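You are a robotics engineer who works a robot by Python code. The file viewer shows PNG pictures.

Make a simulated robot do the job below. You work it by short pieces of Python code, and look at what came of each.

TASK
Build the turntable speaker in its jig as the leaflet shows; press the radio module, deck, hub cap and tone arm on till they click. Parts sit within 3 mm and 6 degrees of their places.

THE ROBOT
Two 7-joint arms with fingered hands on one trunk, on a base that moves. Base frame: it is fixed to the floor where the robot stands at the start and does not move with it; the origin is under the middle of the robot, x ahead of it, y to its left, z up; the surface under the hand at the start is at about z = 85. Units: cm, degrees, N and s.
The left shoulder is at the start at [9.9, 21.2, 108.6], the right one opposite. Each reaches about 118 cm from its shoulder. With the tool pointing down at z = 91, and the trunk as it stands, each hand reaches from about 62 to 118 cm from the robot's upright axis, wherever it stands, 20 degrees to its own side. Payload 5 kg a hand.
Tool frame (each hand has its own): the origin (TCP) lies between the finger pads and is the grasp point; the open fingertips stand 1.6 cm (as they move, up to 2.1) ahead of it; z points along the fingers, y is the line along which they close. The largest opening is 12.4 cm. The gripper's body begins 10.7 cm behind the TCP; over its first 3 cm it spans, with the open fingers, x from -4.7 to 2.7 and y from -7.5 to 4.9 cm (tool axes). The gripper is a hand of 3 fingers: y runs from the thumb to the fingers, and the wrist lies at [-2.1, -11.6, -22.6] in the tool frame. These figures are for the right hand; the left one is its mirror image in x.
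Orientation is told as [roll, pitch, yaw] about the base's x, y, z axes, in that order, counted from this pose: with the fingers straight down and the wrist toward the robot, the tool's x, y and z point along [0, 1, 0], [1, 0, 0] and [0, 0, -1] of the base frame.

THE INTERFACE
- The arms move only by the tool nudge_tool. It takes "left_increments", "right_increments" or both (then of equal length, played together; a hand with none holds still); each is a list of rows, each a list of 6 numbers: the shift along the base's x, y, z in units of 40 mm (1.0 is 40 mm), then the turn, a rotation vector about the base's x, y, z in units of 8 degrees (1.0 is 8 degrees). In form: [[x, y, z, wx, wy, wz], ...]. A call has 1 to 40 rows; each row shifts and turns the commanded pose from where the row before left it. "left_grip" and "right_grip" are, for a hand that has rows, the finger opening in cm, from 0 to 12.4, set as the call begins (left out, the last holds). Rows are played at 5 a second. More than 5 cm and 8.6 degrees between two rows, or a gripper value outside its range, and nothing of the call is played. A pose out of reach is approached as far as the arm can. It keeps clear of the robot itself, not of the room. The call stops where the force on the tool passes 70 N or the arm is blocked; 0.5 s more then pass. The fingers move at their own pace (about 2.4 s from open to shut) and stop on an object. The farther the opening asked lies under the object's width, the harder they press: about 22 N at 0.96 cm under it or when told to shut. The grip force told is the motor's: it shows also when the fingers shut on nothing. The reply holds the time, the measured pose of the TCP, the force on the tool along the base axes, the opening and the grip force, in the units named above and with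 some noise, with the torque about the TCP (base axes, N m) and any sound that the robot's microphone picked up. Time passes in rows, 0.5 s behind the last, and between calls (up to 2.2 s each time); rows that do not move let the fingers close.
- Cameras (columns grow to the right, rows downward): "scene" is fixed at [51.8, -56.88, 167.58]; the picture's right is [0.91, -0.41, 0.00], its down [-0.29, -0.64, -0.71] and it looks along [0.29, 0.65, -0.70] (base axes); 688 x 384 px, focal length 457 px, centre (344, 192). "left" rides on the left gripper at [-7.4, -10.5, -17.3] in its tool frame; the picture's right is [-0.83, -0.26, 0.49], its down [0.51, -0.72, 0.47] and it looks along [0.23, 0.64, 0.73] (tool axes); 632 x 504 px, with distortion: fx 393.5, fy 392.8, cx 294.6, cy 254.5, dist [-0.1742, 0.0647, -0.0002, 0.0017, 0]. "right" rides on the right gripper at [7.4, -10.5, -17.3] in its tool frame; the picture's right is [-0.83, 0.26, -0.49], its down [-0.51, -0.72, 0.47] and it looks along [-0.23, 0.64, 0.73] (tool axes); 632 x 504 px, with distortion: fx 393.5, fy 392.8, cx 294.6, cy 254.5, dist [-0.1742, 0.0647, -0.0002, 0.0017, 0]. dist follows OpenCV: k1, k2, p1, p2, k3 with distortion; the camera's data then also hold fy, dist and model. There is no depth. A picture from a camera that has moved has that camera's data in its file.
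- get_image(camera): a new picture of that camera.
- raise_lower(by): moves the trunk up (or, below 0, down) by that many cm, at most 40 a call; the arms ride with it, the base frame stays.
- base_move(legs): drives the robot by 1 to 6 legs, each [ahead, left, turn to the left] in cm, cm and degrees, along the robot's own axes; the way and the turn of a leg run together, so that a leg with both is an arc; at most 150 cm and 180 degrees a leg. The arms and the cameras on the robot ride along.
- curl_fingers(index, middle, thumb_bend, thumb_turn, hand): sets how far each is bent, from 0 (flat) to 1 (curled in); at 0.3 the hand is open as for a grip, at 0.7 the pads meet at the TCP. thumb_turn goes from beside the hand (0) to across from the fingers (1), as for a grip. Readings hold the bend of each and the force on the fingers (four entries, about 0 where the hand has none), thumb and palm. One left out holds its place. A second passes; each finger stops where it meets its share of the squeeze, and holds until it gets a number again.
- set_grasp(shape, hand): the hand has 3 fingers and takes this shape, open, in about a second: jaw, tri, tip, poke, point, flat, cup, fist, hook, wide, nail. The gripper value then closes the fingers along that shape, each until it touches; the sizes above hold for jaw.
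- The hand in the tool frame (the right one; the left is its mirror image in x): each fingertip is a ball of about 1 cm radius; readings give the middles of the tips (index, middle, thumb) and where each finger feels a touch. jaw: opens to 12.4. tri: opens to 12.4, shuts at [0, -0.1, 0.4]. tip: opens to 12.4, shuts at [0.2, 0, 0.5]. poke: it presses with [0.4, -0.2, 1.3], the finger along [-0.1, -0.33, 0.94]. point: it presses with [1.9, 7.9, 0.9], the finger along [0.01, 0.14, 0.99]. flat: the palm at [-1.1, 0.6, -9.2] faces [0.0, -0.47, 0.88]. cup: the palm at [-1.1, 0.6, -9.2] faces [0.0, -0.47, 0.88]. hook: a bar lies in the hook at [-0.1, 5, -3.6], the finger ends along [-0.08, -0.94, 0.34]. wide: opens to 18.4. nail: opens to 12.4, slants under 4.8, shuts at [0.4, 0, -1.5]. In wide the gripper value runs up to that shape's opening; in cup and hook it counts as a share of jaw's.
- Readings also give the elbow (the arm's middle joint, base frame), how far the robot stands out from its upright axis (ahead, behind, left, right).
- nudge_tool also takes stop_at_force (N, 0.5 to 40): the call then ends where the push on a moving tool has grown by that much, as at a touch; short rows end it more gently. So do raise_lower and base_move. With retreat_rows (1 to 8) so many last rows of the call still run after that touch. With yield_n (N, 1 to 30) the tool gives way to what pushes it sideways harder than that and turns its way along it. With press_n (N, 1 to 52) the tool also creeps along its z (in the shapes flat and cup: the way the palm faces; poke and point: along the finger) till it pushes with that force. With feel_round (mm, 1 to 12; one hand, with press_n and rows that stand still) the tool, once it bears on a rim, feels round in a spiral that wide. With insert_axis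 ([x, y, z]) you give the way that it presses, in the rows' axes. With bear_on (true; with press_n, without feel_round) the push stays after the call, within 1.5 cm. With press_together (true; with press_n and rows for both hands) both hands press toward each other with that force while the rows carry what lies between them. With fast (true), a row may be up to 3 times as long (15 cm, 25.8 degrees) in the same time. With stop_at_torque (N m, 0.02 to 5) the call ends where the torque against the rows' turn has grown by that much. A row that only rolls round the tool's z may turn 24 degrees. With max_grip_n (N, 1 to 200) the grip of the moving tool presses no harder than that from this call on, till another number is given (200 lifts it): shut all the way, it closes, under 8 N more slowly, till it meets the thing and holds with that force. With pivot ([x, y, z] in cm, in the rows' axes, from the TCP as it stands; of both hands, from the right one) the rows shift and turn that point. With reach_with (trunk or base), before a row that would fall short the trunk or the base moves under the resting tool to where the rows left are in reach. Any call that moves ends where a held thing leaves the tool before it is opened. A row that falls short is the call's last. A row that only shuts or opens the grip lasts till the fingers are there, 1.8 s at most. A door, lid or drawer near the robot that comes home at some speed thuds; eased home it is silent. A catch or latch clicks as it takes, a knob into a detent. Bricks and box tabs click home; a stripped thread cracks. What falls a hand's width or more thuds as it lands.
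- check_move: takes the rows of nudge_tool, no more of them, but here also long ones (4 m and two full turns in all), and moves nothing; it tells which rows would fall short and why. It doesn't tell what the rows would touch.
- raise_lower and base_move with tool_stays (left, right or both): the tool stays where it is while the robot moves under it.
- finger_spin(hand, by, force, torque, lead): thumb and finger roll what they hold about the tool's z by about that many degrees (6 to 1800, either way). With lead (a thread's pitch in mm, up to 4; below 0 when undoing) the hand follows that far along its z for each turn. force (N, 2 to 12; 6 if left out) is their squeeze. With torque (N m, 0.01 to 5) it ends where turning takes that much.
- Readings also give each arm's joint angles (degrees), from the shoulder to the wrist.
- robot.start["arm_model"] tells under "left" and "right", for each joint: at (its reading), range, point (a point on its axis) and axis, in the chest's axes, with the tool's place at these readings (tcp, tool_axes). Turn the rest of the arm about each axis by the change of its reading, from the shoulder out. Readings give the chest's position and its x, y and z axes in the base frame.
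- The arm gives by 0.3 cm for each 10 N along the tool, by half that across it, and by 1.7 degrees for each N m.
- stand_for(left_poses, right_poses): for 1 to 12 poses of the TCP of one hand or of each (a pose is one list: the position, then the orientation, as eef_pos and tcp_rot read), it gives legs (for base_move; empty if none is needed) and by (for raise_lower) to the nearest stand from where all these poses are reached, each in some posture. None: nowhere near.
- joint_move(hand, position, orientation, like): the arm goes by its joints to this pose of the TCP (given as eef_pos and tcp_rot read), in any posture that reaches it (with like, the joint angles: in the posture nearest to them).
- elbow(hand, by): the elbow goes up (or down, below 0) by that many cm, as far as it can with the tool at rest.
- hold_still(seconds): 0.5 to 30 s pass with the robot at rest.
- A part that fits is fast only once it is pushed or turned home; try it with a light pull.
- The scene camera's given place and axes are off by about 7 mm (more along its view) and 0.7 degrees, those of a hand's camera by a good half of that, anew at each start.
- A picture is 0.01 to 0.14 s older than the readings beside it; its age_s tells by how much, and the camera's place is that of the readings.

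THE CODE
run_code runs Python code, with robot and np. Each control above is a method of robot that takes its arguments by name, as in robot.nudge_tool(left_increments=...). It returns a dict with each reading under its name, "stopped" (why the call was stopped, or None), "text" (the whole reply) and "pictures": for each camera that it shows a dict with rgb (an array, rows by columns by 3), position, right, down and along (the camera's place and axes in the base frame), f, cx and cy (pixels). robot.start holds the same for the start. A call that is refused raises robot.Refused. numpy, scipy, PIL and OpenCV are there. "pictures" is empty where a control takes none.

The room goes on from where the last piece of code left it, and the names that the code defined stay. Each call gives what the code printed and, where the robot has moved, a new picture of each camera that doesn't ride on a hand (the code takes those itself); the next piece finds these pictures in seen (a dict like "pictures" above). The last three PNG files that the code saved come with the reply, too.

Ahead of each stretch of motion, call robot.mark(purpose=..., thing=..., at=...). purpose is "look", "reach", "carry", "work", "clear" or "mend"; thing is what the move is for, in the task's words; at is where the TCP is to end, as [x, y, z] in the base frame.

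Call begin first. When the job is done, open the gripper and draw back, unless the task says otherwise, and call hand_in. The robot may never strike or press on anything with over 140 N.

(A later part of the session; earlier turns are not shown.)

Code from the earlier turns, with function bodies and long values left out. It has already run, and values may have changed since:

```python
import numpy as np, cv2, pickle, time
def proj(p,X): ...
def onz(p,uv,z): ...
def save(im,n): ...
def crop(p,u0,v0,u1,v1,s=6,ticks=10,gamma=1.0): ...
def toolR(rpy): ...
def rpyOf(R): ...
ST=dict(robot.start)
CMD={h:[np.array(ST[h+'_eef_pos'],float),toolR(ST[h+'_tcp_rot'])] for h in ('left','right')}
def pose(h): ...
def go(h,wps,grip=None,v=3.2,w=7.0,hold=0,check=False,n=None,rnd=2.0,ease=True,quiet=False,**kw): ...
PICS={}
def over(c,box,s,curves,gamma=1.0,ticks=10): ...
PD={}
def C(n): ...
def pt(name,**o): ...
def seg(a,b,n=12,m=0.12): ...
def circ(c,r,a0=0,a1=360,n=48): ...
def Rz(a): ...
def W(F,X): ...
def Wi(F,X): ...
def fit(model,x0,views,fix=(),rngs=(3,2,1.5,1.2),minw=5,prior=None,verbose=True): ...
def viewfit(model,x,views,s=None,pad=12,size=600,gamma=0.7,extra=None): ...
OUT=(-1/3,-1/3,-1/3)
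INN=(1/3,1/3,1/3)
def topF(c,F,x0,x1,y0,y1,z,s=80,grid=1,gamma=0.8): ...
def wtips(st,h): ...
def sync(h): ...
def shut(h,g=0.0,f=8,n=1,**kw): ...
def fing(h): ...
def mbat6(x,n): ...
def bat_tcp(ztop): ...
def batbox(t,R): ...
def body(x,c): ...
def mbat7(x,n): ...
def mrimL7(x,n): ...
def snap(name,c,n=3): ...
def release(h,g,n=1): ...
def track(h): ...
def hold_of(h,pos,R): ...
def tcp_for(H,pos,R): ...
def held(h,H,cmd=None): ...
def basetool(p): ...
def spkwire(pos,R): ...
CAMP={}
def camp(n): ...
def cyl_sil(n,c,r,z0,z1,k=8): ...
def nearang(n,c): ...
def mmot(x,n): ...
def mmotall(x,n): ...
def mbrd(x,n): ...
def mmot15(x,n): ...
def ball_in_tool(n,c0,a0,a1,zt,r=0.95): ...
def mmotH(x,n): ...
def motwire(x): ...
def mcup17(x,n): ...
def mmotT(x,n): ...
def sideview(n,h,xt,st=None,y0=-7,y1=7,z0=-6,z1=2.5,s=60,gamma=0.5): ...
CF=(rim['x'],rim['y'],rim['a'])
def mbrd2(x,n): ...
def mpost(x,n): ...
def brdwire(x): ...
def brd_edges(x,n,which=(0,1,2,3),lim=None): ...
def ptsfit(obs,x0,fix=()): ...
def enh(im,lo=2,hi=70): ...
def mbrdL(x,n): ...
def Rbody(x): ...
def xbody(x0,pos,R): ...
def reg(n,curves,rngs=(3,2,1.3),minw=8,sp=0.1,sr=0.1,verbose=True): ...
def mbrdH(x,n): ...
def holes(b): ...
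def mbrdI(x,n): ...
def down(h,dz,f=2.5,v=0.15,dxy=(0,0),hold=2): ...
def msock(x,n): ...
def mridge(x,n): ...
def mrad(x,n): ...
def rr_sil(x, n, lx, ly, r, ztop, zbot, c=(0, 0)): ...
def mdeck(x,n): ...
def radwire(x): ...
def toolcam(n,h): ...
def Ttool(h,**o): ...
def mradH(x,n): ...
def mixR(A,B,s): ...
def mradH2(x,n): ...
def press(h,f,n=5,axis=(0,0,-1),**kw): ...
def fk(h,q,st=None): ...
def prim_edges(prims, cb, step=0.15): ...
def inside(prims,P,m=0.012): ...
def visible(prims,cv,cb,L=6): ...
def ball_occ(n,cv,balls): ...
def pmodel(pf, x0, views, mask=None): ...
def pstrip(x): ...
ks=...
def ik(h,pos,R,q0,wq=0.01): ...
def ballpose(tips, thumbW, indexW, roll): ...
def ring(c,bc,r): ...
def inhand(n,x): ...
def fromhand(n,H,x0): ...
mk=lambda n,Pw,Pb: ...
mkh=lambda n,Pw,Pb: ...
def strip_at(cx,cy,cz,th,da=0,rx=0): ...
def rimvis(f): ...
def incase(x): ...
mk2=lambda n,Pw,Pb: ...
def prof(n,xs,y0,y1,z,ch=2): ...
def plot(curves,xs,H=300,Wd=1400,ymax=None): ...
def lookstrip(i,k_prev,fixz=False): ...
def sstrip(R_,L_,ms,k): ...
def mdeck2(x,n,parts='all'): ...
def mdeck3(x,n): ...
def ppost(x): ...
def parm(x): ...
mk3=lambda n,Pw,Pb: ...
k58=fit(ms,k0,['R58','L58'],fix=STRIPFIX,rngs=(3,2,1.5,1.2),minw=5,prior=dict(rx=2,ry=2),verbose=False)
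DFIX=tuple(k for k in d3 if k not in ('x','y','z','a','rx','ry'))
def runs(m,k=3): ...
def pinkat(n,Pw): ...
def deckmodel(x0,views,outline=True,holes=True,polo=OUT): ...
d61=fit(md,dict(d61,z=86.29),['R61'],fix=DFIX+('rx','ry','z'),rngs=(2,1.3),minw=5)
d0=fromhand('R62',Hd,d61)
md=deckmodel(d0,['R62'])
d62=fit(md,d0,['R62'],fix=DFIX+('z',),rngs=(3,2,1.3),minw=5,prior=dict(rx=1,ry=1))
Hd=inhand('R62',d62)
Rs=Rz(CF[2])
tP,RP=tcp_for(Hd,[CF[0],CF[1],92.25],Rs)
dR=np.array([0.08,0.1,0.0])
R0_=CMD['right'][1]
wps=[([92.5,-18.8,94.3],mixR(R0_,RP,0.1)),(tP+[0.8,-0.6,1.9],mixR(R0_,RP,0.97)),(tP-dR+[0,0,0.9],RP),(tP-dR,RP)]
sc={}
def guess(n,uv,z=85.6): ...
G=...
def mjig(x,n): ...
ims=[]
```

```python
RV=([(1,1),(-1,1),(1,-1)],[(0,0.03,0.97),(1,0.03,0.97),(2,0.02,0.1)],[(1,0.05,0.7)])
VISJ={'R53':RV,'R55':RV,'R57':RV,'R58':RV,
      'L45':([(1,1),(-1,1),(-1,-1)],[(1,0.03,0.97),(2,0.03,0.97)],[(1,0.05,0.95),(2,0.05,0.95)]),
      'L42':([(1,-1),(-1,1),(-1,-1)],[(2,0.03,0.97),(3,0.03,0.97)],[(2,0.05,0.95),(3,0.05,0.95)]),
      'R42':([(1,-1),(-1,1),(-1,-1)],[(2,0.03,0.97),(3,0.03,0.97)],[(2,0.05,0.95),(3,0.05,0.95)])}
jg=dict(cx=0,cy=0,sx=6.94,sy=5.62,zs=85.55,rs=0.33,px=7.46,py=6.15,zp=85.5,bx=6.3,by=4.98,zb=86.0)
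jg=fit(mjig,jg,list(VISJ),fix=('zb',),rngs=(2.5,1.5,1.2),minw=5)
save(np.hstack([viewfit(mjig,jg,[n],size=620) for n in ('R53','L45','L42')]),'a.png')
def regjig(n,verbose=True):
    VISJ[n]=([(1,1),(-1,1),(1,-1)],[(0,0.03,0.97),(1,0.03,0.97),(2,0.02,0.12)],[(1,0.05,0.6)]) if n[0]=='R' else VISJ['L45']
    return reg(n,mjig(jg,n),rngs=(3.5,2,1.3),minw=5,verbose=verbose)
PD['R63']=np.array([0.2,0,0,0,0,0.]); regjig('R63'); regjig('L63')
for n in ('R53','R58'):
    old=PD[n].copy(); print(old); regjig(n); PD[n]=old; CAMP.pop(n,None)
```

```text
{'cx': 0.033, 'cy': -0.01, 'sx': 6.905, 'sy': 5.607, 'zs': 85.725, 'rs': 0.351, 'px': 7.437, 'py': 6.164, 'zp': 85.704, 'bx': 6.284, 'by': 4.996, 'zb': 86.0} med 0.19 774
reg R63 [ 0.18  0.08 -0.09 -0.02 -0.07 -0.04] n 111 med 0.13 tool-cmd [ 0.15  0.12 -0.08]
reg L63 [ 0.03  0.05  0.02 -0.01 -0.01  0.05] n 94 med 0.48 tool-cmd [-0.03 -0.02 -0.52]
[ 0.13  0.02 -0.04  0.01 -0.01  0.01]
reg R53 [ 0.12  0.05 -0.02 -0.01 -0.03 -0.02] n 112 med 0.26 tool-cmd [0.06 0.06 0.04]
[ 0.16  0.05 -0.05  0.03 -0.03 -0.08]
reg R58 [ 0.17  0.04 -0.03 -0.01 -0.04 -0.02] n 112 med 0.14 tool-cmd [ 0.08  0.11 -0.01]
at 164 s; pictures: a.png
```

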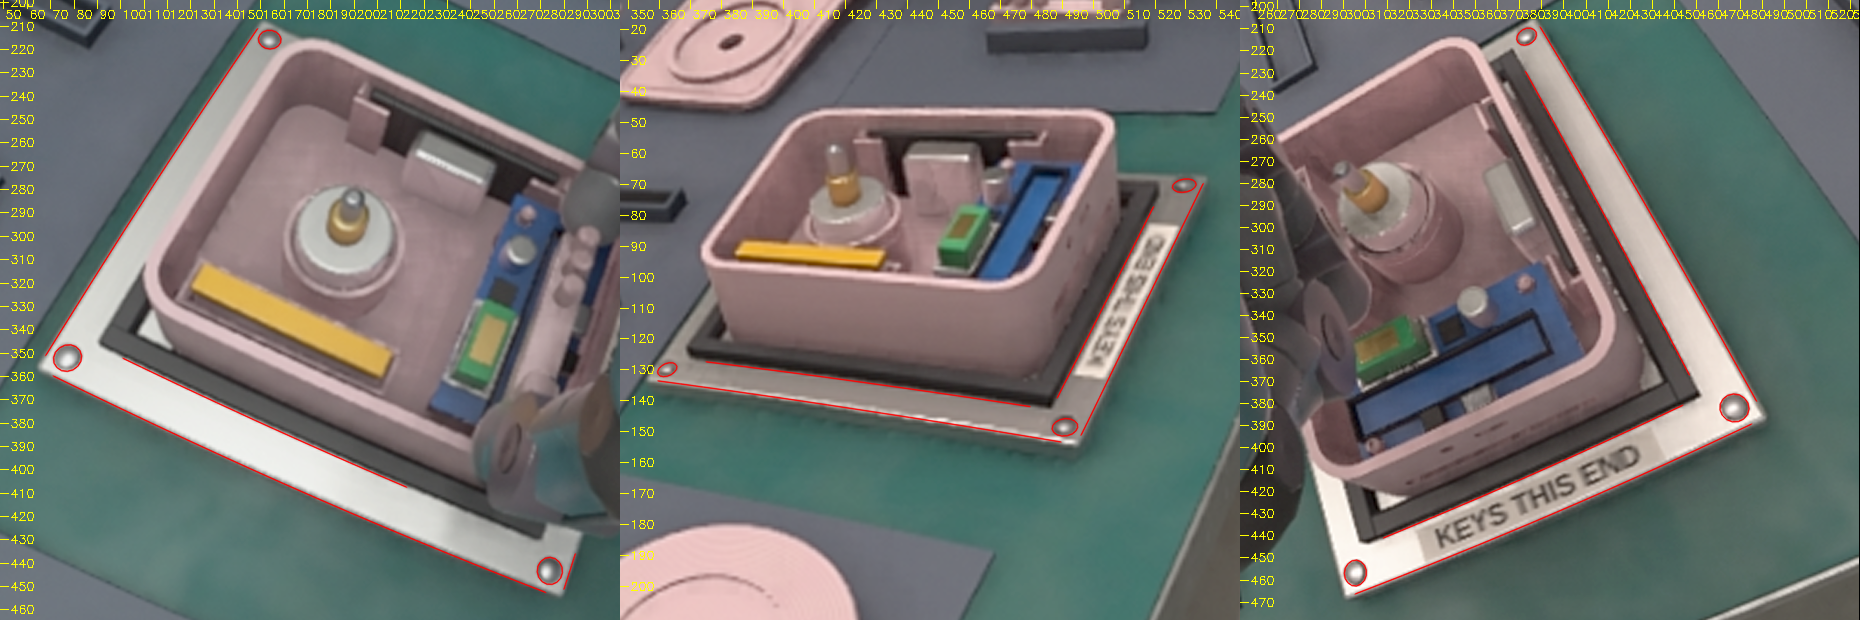

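```python
PD['L63']=PD['L53'].copy(); CAMP.pop('L63',None)
reg('L63',rimvis(lambda P:((P[:,1]>2.8)&((P[:,0]>1.5)|(P[:,0]<-1.5)))|(P[:,0]<-5.1)),minw=5)
def pinkat(n,Pw):
    uv=proj(C(n),Pw); im=PICS[n]['rgbf']; ok=(uv[:,0]>3)&(uv[:,1]>3)&(uv[:,0]<im.shape[1]-4)&(uv[:,1]<im.shape[0]-4)
    v=cv2.remap(cv2.GaussianBlur(im.astype(np.float32),(0,0),0.7),uv[:,0].astype(np.float32)[None],uv[:,1].astype(np.float32)[None],cv2.INTER_LINEAR)[0]
    return ok&(v[:,0]>80)&(v[:,0]>v[:,1]*1.1)&(v[:,0]>v[:,2]*1.03)
def deckcase(x): print('   deck in case',Wi(CF,[x['x'],x['y'],x['z']]).round(3),'yaw',round(x['a']-CF[2],2),'rx',round(x['rx'],2),'ry',round(x['ry'],2),'hole',Wi(CF,body(x,[x['cx'],x['cy'],0])).round(3),'knob hole',Wi(CF,body(x,[x['kx'],x['ky'],0])).round(3),'peg3 hole',Wi(CF,body(x,[x['kx'],x['py'],0])).round(3))
d0=fromhand('R63',Hd,d62); deckcase(d0)
md=deckmodel(d0,['R63','L63']); d63=fit(md,d0,['R63','L63'],fix=DFIX,rngs=(2,1.5,1.2),minw=5,prior=dict(rx=0.7,ry=0.7),verbose=False); deckcase(d63)
save(np.hstack([viewfit(md,d63,['R63'],size=900,pad=25),viewfit(md,d63,['L63'],size=900,pad=10)]),'a.png')
def pshaft(x): return [('cyl',0,0,x['r0'],-0.6,0,14),('cyl',0,0,x['r1'],0,x['h1'],8),('cyl',0,0,x['r2'],x['h1'],x['h2'],6)]
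mo=dict(x=79.56,y=-4.74,z=89.38,a=0,rx=0,ry=0,r0=1.15,r1=0.45,h1=0.95,r2=0.27,h2=1.85)
VM=['R53','R55','R58','L45','R42','L40']
ms=pmodel(pshaft,mo,VM,lambda n,Pw,Pb:Pb[:,2]>-0.1); mo=fit(ms,mo,VM,fix=('a',),rngs=(2,1.5,1.2),minw=6,prior=dict(rx=1,ry=1))
print(Wi(CF,body(mo,[0,0,0])),Wi(CF,body(mo,[0,0,mo['h2']])))
save(np.hstack([viewfit(ms,mo,[n],size=450,pad=6) for n in ('R53','L45','R42','L40')]),'b.png')
print('knob',Wi(CF,body(k58,[ks['kx'],0,ks['hk']])),'peg3',Wi(CF,body(k58,[ks['p3'],0,ks['hk']])))
```

```text
reg L63 [ 0.03  0.1   0.03  0.   -0.03  0.02] n 63 med 0.14 tool-cmd [-0.03  0.03 -0.5 ]
   deck in case [ 0.07  0.01 92.16] yaw 0.15 rx -0.26 ry 0.33 hole [ 1.72  0.34 92.15] knob hole [-3.84  2.53 92.17] peg3 hole [-3.83 -1.91 92.19]
   deck in case [ 0.08  0.02 92.17] yaw 0.08 rx 0.15 ry 0.22 hole [ 1.73  0.35 92.16] knob hole [-3.83  2.54 92.19] peg3 hole [-3.82 -1.89 92.18]
{'x': 79.6, 'y': -4.705, 'z': 89.16, 'a': 0.0, 'rx': 0.359, 'ry': -0.288, 'r0': 1.163, 'r1': 0.479, 'h1': 1.075, 'r2': 0.279, 'h2': 1.967} med 0.32 428
[ 1.73  0.4  89.16] [ 1.72  0.39 91.13]
knob [-3.88  2.63 89.86] peg3 [-3.87 -1.8  89.92]
at 164 s; pictures: a.png, b.png
```

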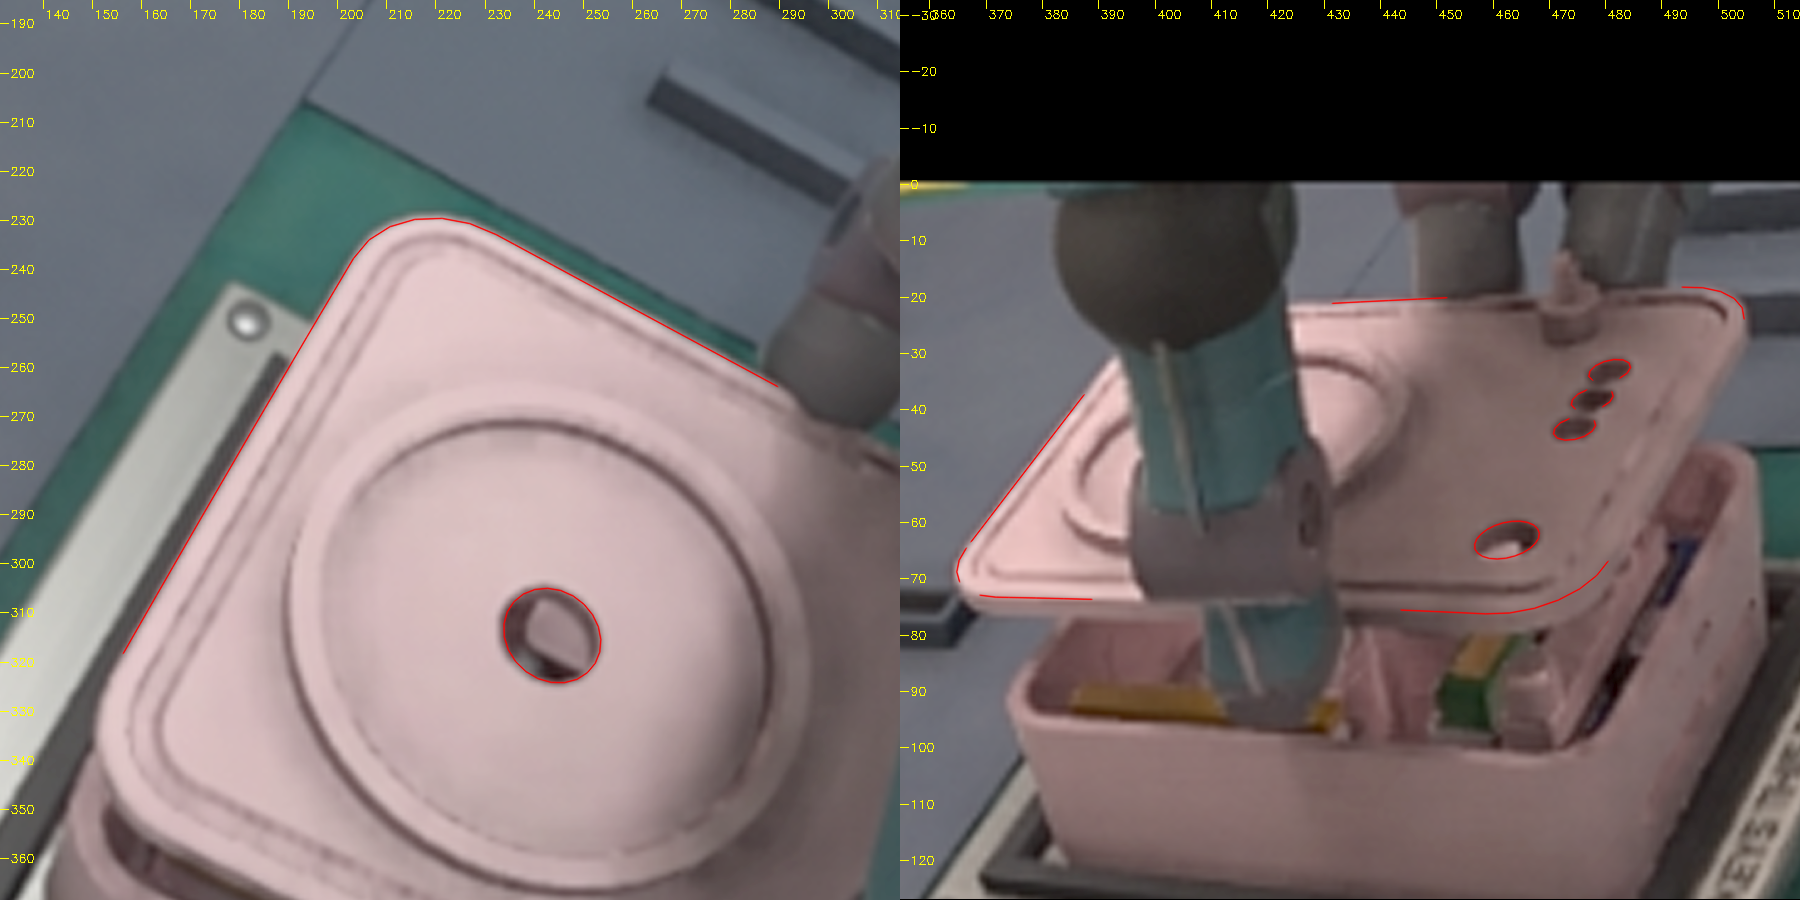

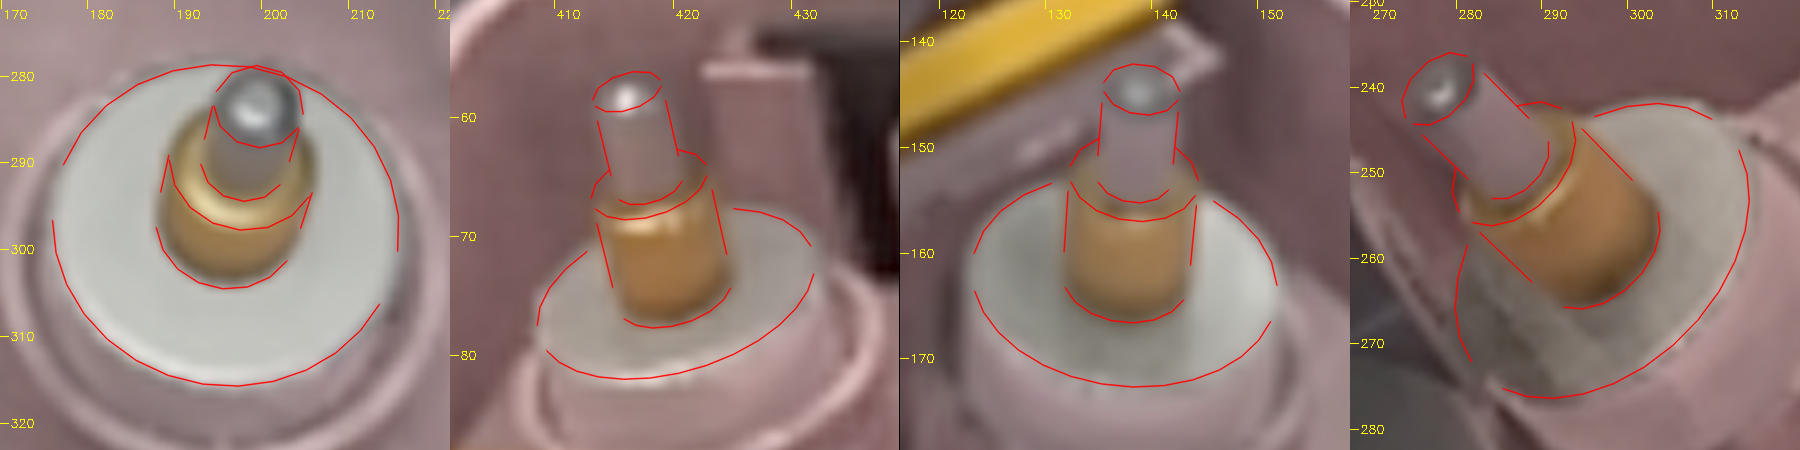

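```python
Hd=inhand('R63',d63)
dxy=(Rz(CF[2])@[-0.05,0.04,0])[:2]
down('right',1.72,f=2.5,v=0.35,dxy=dxy,hold=2); fing('right'); print(ST.get('right_touch'),ST.get('right_mean force'))
def lookdeck(i,prev,handheld=True):
    R_,L_='R%d'%i,'L%d'%i
    snap(R_,'right'); snap(L_,'left'); PD[R_]=PD['R63'].copy(); PD[L_]=PD['L53'].copy()
    regjig(R_)
    d0=fromhand(R_,Hd,prev) if handheld else prev; deckcase(d0)
    md=deckmodel(d0,[R_,L_]); d=fit(md,d0,[R_,L_],fix=DFIX,rngs=(2,1.5,1.2),minw=5,prior=dict(rx=0.7,ry=0.7),verbose=False); deckcase(d)
    save(np.hstack([viewfit(md,d,[R_],size=800,pad=25),viewfit(md,d,[L_],size=800,pad=10)]),'a.png')
    save(crop(PICS[L_],360,20,520,130,9,10,0.7),'b.png')
    return d
d64=lookdeck(64,d63)
```

```text
t 165.8 right pos [76.62, -5.51, 90.85] rot [4.7, 0.3, -81.4] F [0.1, 1.1, -0.7] T [0.01, 0.0, 0.0] w 7.94 g 8.7 stop None
    right joints allow a turn about the tool's z of: [220.0, -130.0]
   went down 1.73 by cmd; 1.74 by readings
   tips [[0.92, 5.02, 0.49], [-1.6, 5.07, 0.53], [-0.01, -5.08, 0.32]] ff [5.6, 3.4, 0.0, 0.1, 9.0, 0.0] world [[78.32, -10.33, 90.41], [75.84, -10.75, 90.16], [75.88, -0.48, 90.56]]
[[0.9, 4.37, 0.61], [-1.55, 4.28, 0.5], [0.0, -4.24, 0.26]] [0.26, 0.09, -0.61]
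reg R64 [ 0.13  0.07 -0.11 -0.03 -0.06 -0.03] n 111 med 0.26 tool-cmd [ 0.1  0.1 -0.1]
   deck in case [-0.03  0.05 90.44] yaw 0.09 rx 0.14 ry 0.23 hole [ 1.63  0.38 90.43] knob hole [-3.93  2.58 90.46] peg3 hole [-3.92 -1.86 90.45]
   deck in case [-0.03  0.07 90.48] yaw -0.02 rx 0.36 ry 0.41 hole [ 1.63  0.4  90.47] knob hole [-3.93  2.6  90.53] peg3 hole [-3.93 -1.84 90.5 ]
at 166 s; pictures: scene, a.png, b.png
```

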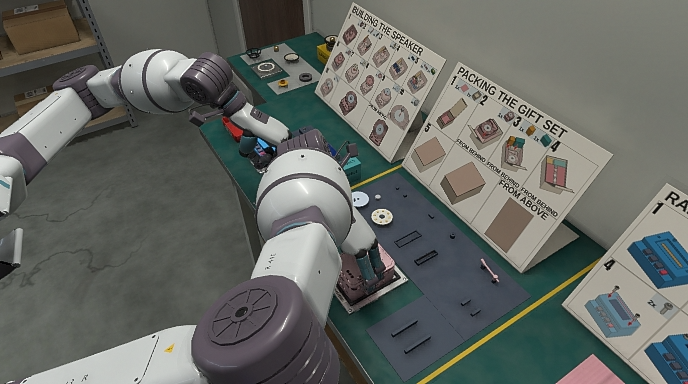

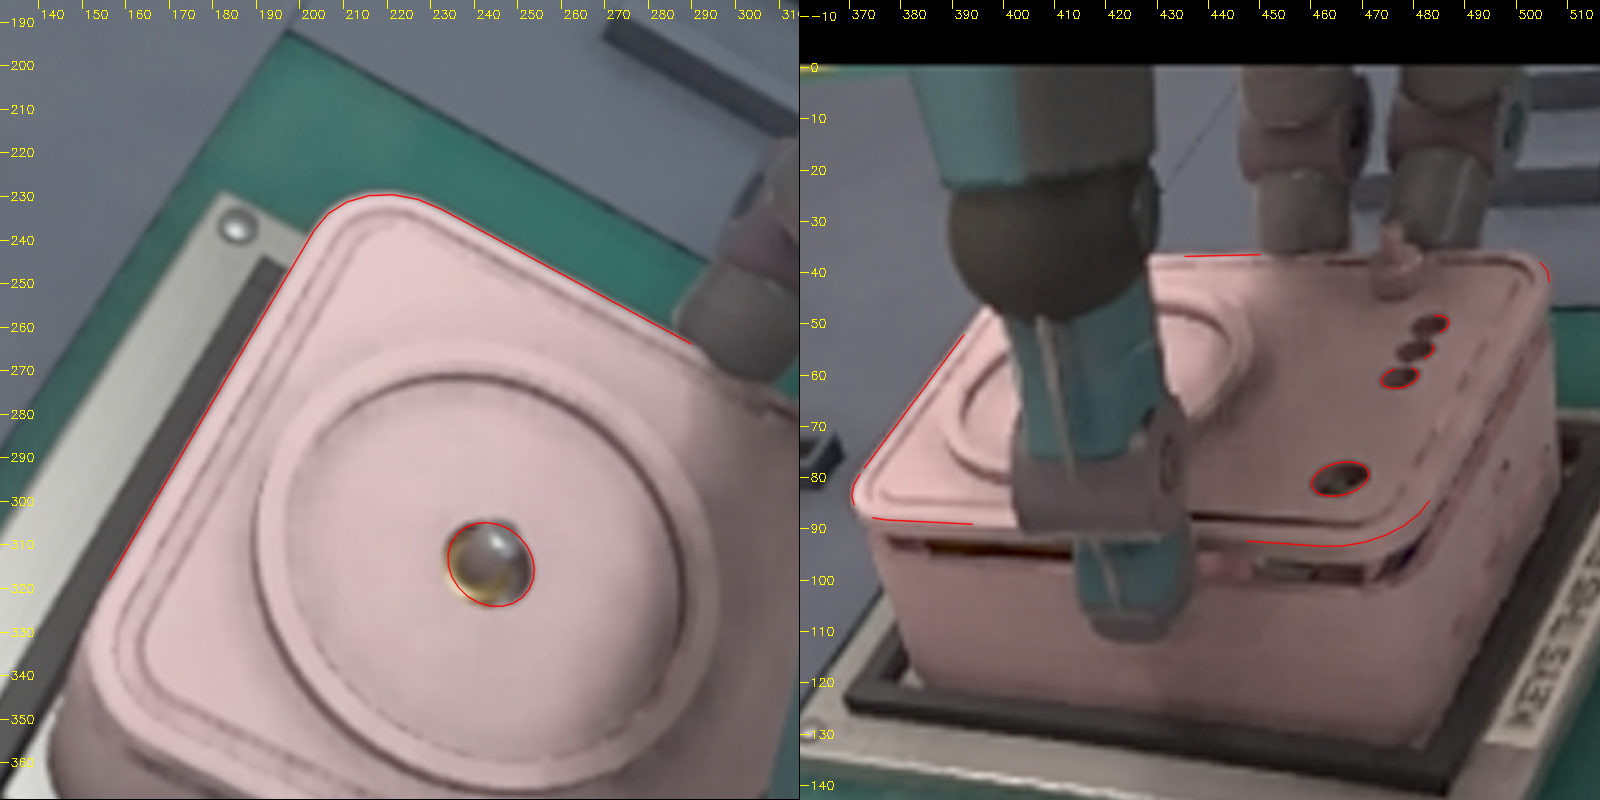

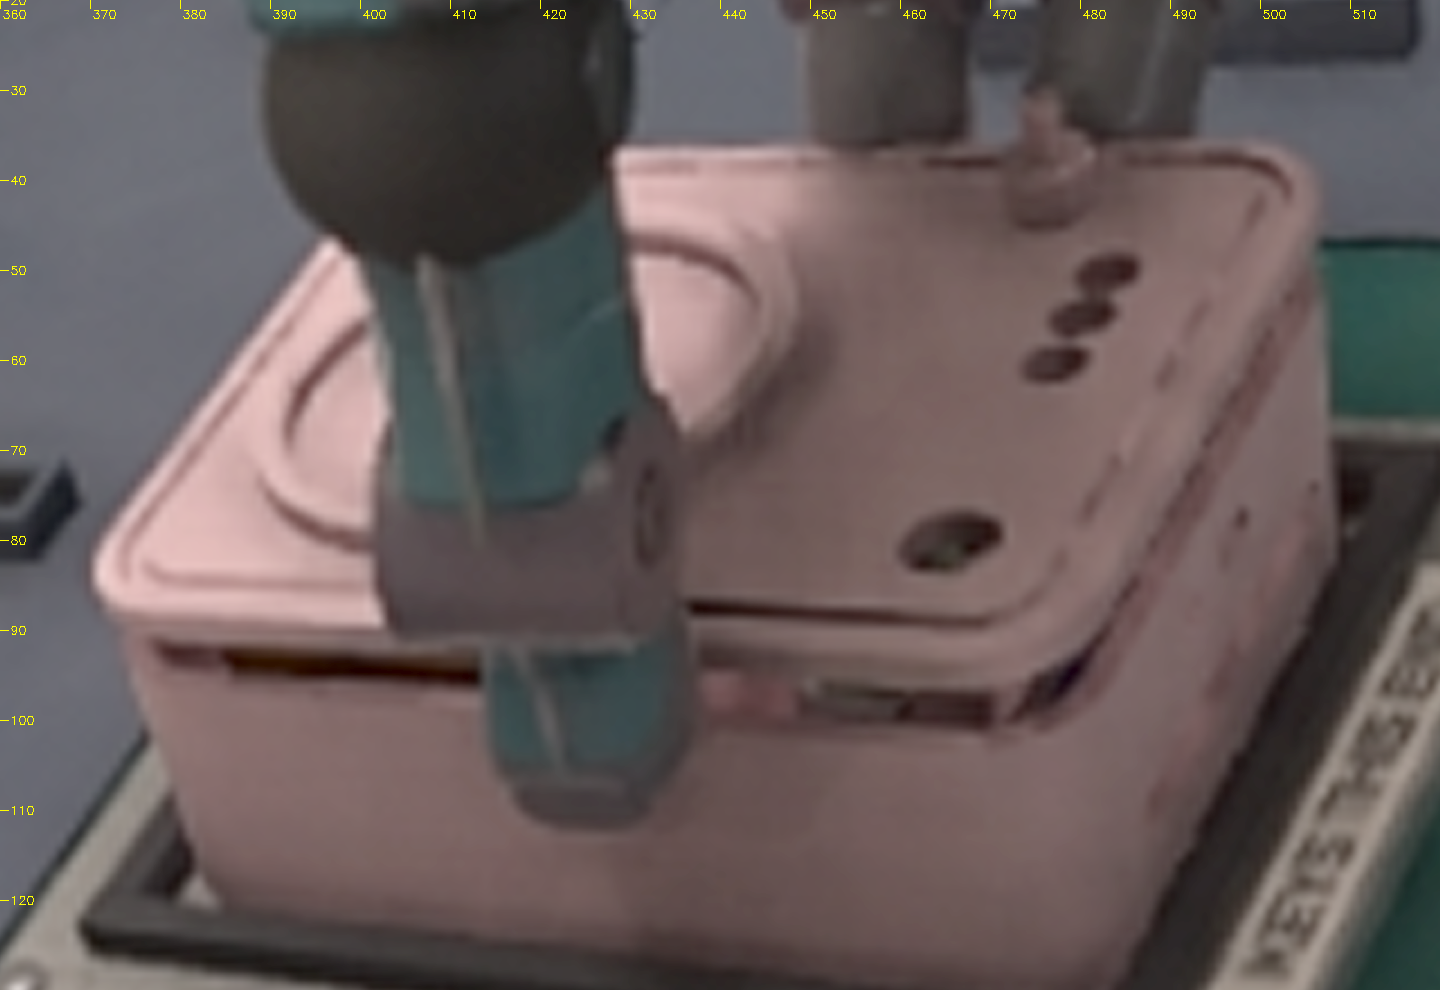

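```python
dxy=(Rz(CF[2])@[0.055,-0.01,0])[:2]
p0=CMD['right'][0].copy(); R0_=CMD['right'][1].copy()
r=go('right',[(p0+[dxy[0],dxy[1],-0.05],None),(p0+[dxy[0],dxy[1],-0.85],None)],v=0.08,rnd=0.02,ease=False,stop_at_force=2.5,hold=2)
CMD['right']=[np.r_[p0[:2]+dxy,pose('right')[0][2]],R0_]
fing('right'); print(ST.get('right_touch'),ST.get('right_mean force'))
d65=lookdeck(65,d64)
```

```text
t 168.7 right pos [76.66, -5.55, 90.17] rot [5.1, 0.6, -81.4] F [1.2, -0.7, 1.6] T [-0.03, 0.03, -0.02] w 7.91 g 9.2 stop stopped in row 12 (right hand): the force on the tool changed by as much as was asked; the commanded pose now lies on the row's line, as far along as the tool got
    right joints allow a turn about the tool's z of: [220.0, -130.0] | stopped in row 12 (right hand): the force on the tool changed by as much as was asked; the commanded pose now lies on the row's line, as far along as the tool got
   tips [[0.92, 5.02, 0.49], [-1.63, 5.02, 0.54], [-0.01, -5.08, 0.32]] ff [5.9, 3.3, 0.1, 0.0, 8.7, 0.0] world [[78.36, -10.37, 89.71], [75.85, -10.74, 89.43], [75.92, -0.52, 89.9]]
[[0.91, 4.32, 0.51], [-1.59, 4.33, 0.48], [-0.06, -4.29, 0.34]] None
reg R65 [ 0.07  0.05 -0.09 -0.03 -0.04  0.  ] n 111 med 0.27 tool-cmd [ 0.04  0.07 -0.09]
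   deck in case [-0.03  0.02 89.77] yaw 0.12 rx 0.45 ry -0.15 hole [ 1.62  0.35 89.77] knob hole [-3.94  2.54 89.78] peg3 hole [-3.93 -1.9  89.74]
   deck in case [-0.03  0.02 89.85] yaw 0.32 rx 0.45 ry -0.27 hole [ 1.62  0.35 89.86] knob hole [-3.94  2.52 89.85] peg3 hole [-3.92 -1.91 89.82]
at 169 s; pictures: scene, a.png, b.png
```

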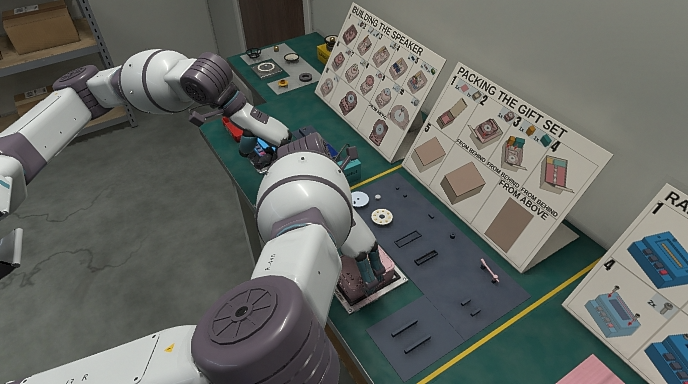

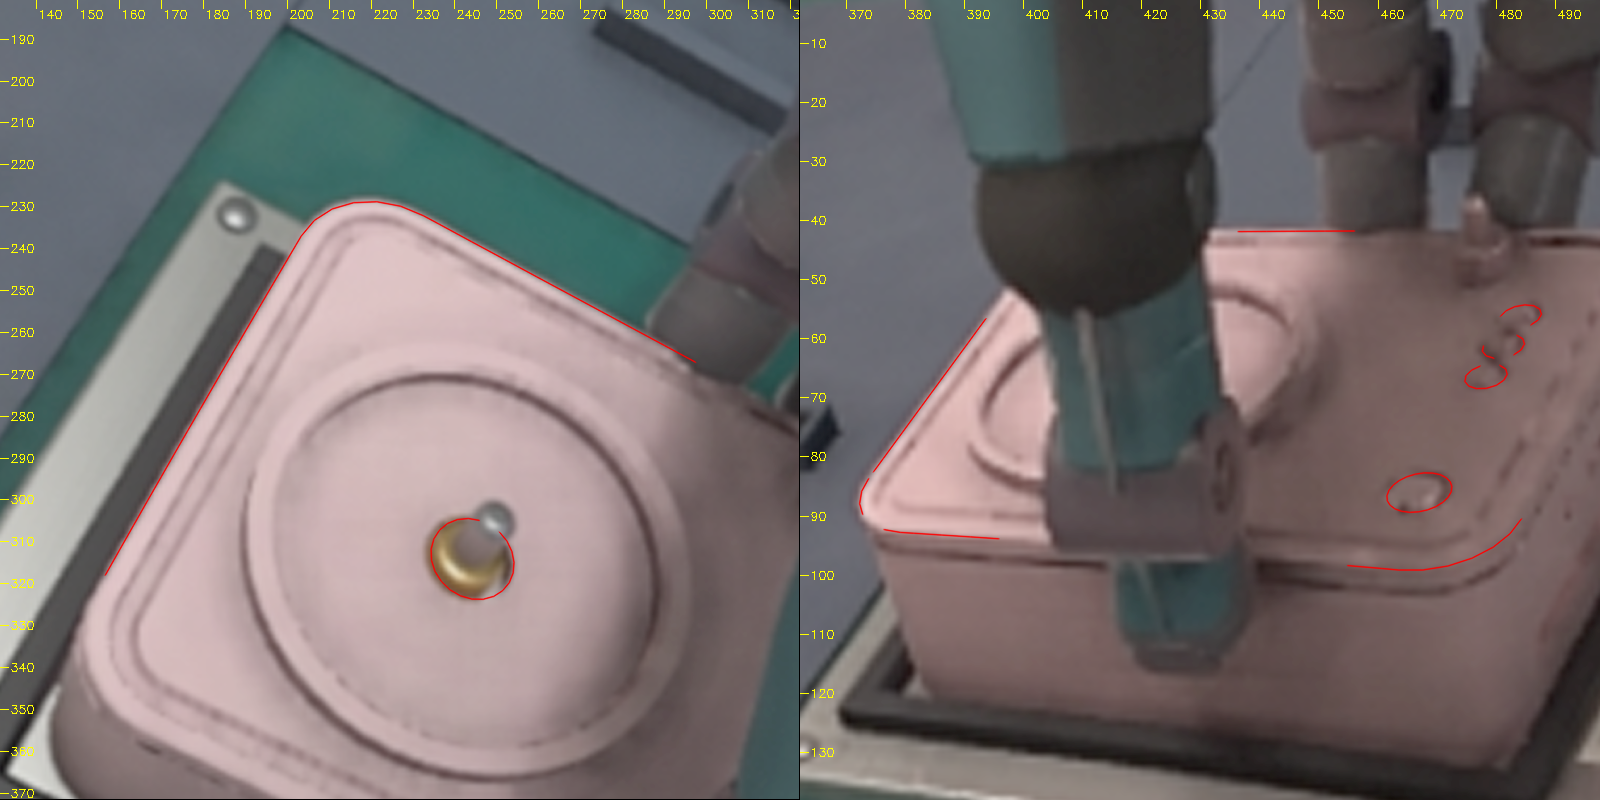

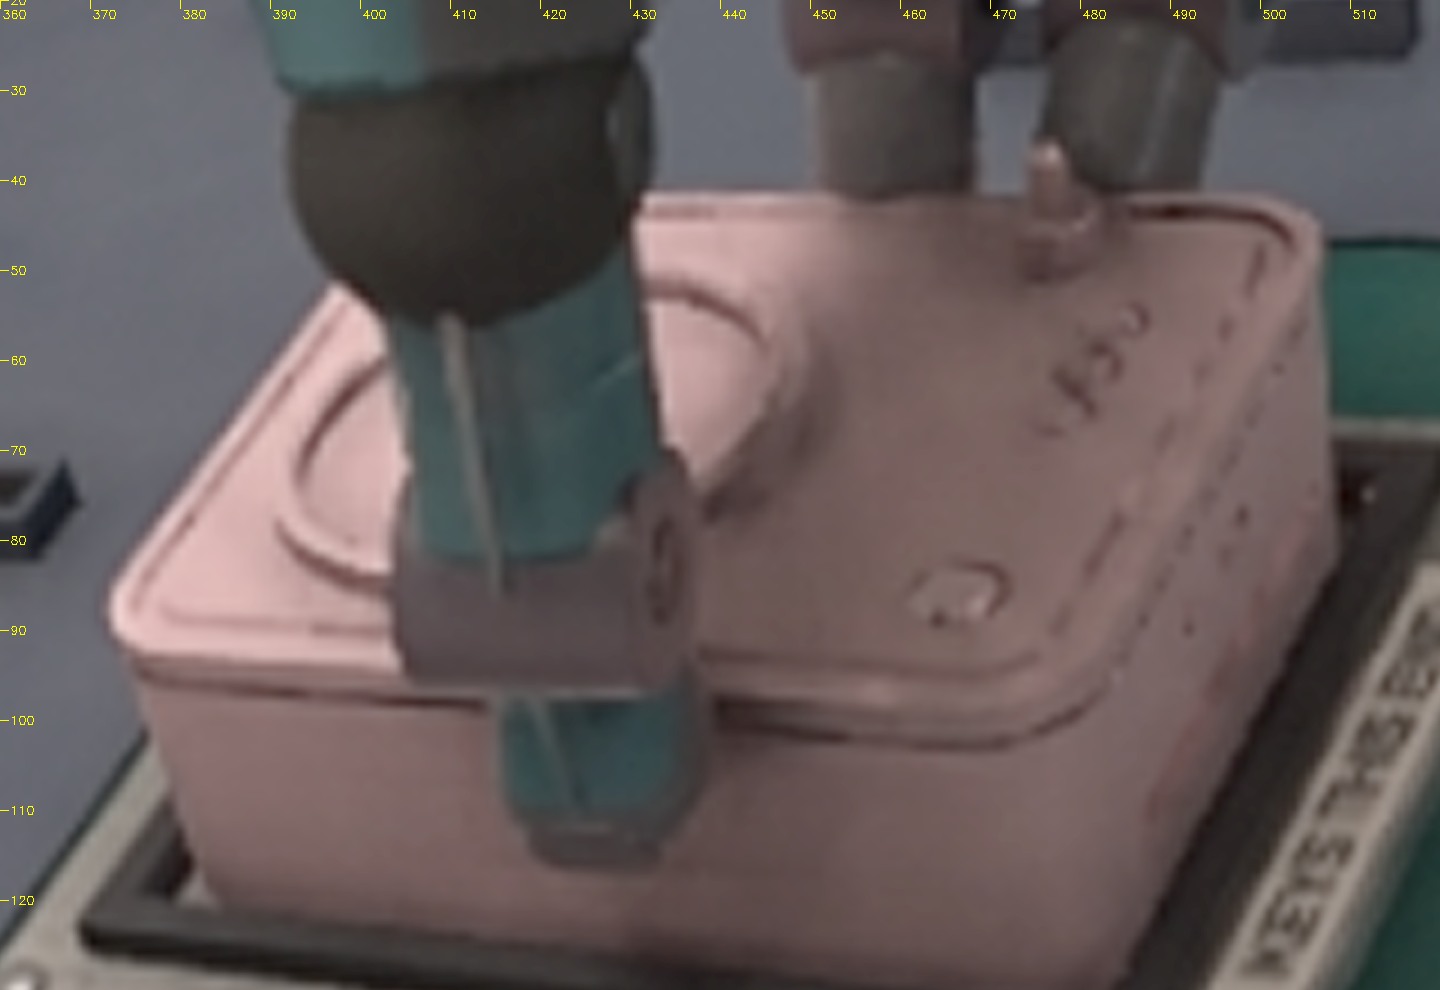

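```python
Rl=Rz(CF[2]-90)@toolR([0,0,0])
t,Rt=CMD['right']; tc=Wi(CF,t); print(tc)
tA=W(CF,[0.35,0.05,92.0]); 
robot.mark(purpose='work',thing='deck',at=W(CF,[0.35,0.05,91.3]).tolist())
release('right',9.0,n=1)
go('right',[(t+[0,0,1.2],mixR(Rt,Rl,0.3)),(tA,Rl)],v=0.7,w=2.5,rnd=0.6)
release('right',4.9,n=1); fing('right')
snap('R66','right'); snap('L66','left'); PD['R66']=PD['R65'].copy(); PD['L66']=PD['L53'].copy(); regjig('R66')
tt_,Rr_=C('R66')['tool']; print(Wi(CF,tt_+np.array(ST['right_fingertips'])@Rr_.T))
md=deckmodel(d65,['R66','L66'],holes=False); d66=fit(md,d65,['R66','L66'],fix=DFIX,rngs=(2,1.5,1.2),minw=5,prior=dict(rx=0.7,ry=0.7),verbose=False); deckcase(d66)
save(np.hstack([viewfit(md,d66,['R66'],size=800,pad=40),viewfit(md,d66,['L66'],size=800,pad=10)]),'a.png')
```

```text
[-1.26 -0.06 90.17]
t 169.9 right pos [76.73, -5.58, 90.15] rot [5.0, 0.6, -81.4] F [-0.1, -0.1, 0.6] T [0.01, -0.01, 0.0] w 8.88 g 0.1 stop None
    right joints allow a turn about the tool's z of: [220.0, -130.0]
t 171.6 right pos [78.24, -5.04, 92.04] rot [-0.2, 0.0, -81.5] F [-1.0, 0.4, -0.7] T [0.01, -0.01, -0.02] w 8.81 g 0.0 stop None
    right joints allow a turn about the tool's z of: [220.0, -130.0]
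t 173.4 right pos [78.23, -5.06, 92.02] rot [-0.1, 0.0, -81.5] F [0.6, 0.3, 0.6] T [-0.01, 0.0, 0.0] w 4.86 g 0.1 stop None
    right joints allow a turn about the tool's z of: [220.0, -130.0]
   tips [[0.8, 3.26, 0.38], [-1.64, 3.32, 0.51], [0.0, -3.49, 0.38]] ff [0.0, 0.1, 0.0, 0.0, 0.0, 0.1] world [[79.5, -8.17, 91.64], [77.1, -8.59, 91.51], [77.71, -1.61, 91.64]]
reg R66 [ 0.15  0.03 -0.12 -0.03 -0.05  0.03] n 111 med 0.27 tool-cmd [ 0.12  0.1  -0.11]
[[ 1.28 -3.13 91.51]
 [-1.16 -3.18 91.38]
 [ 0.49  3.62 91.51]]
   deck in case [-0.03  0.01 89.86] yaw 0.33 rx -0.1 ry -0.1 hole [ 1.62  0.35 89.86] knob hole [-3.94  2.52 89.85] peg3 hole [-3.92 -1.92 89.86]
at 173 s; pictures: scene, a.png
```

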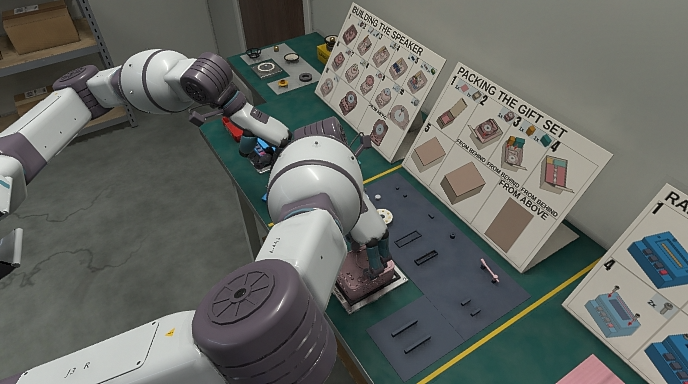

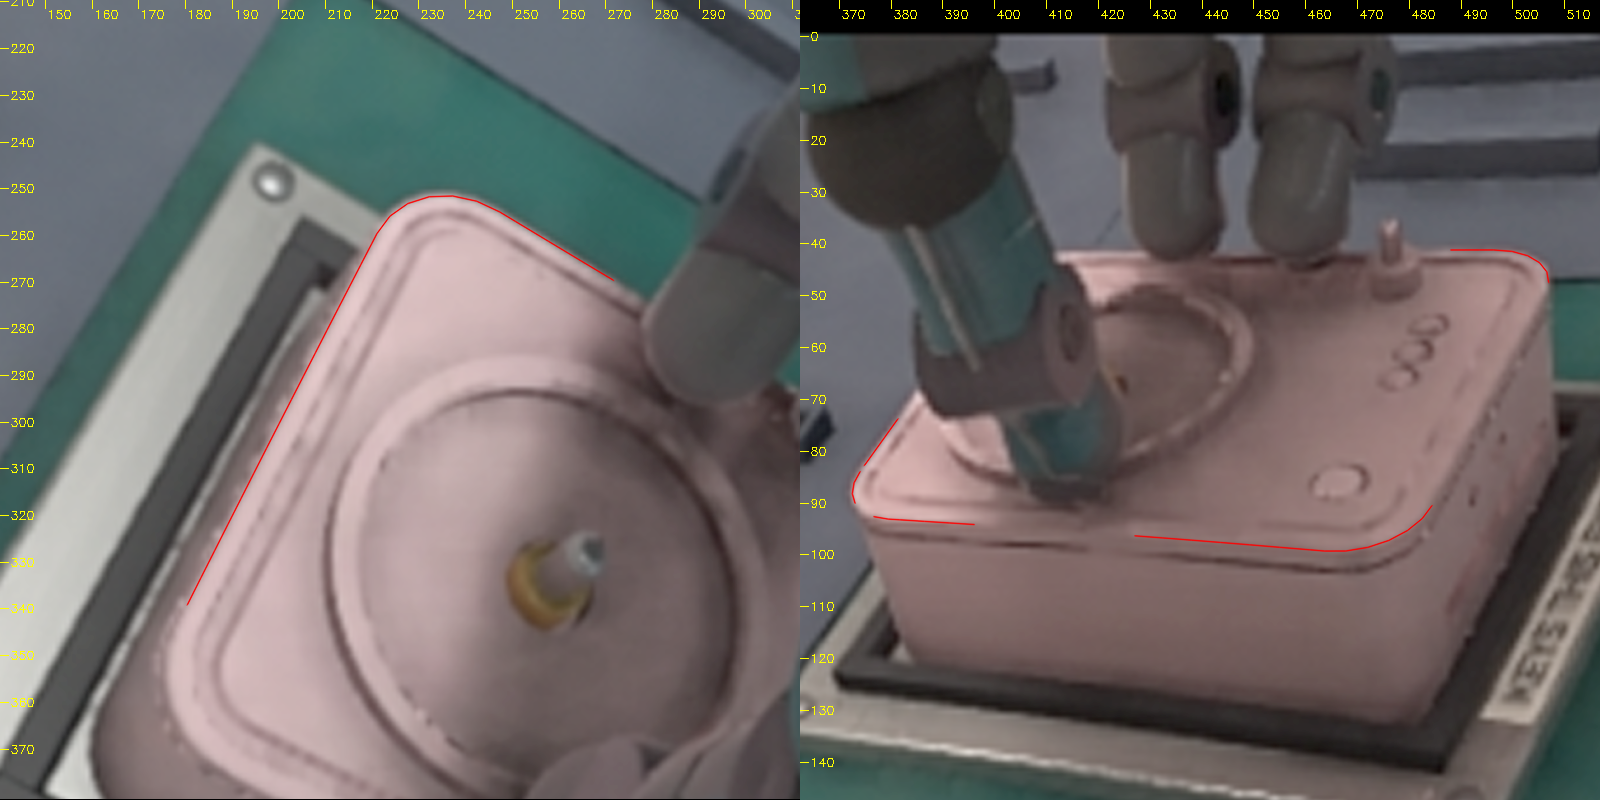

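```python
dxy=(Rz(CF[2])@[0.0,-0.2,0])[:2]
down('right',0.7,f=3,v=0.2,dxy=dxy,hold=0); fing('right'); print(ST.get('right_touch'))
r=press('right',24,n=7); print(ST.get('right_touch'), ST.get('right_mean force'))
snap('R67','right'); snap('L67','left'); PD['R67']=PD['R65'].copy(); PD['L67']=PD['L53'].copy()
save(np.vstack([crop(PICS['L66'],360,30,520,120,8,10,0.7),crop(PICS['L67'],360,30,520,120,8,10,0.7)]),'a.png')
```

```text
t 174.8 right pos [78.22, -5.34, 91.47] rot [0.1, 0.0, -81.6] F [0.2, 1.0, 1.2] T [0.0, -0.05, 0.0] w 4.94 g 0.1 stop stopped in row 4 (right hand): the force on the tool changed by as much as was asked; the commanded pose now lies on the row's line, as far along as the tool got
    right joints allow a turn about the tool's z of: [220.0, -130.0] | stopped in row 4 (right hand): the force on the tool changed by as much as was asked; the commanded pose now lies on the row's line, as far along as the tool got
   went down 0.53 by cmd; 0.55 by readings
   tips [[0.86, 3.41, 0.51], [-1.65, 3.45, 0.42], [0.0, -3.49, 0.38]] ff [0.3, 0.0, 0.1, 0.0, 0.4, 0.1] world [[79.57, -8.59, 90.96], [77.09, -8.99, 91.05], [77.71, -1.89, 91.09]]
[[1.31, 3.46, 1.58], None, [0.36, -3.39, 1.42]]
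t 176.4 right pos [78.15, -5.25, 91.32] rot [0.7, 0.2, -81.6] F [0.5, -0.1, 23.1] T [0.08, -0.19, -0.06] w 4.73 g 0.1 stop None
    right joints allow a turn about the tool's z of: [230.0, -130.0] | heard: snap
   tips [[0.86, 3.41, 0.51], [-1.65, 3.45, 0.42], [0.01, -3.56, 0.44]] ff [11.7, 0.5, 0.1, 0.0, 11.6, 0.0] world [[79.5, -8.5, 90.81], [77.03, -8.9, 90.87], [77.64, -1.72, 90.89]]
   moved [-0.07  0.09 -0.15]
[[1.32, 3.64, 1.61], [-1.6, 3.0, 1.67], [0.47, -3.93, 1.56]] [0.16, -0.16, 18.54]
at 176 s; pictures: scene, a.png
```

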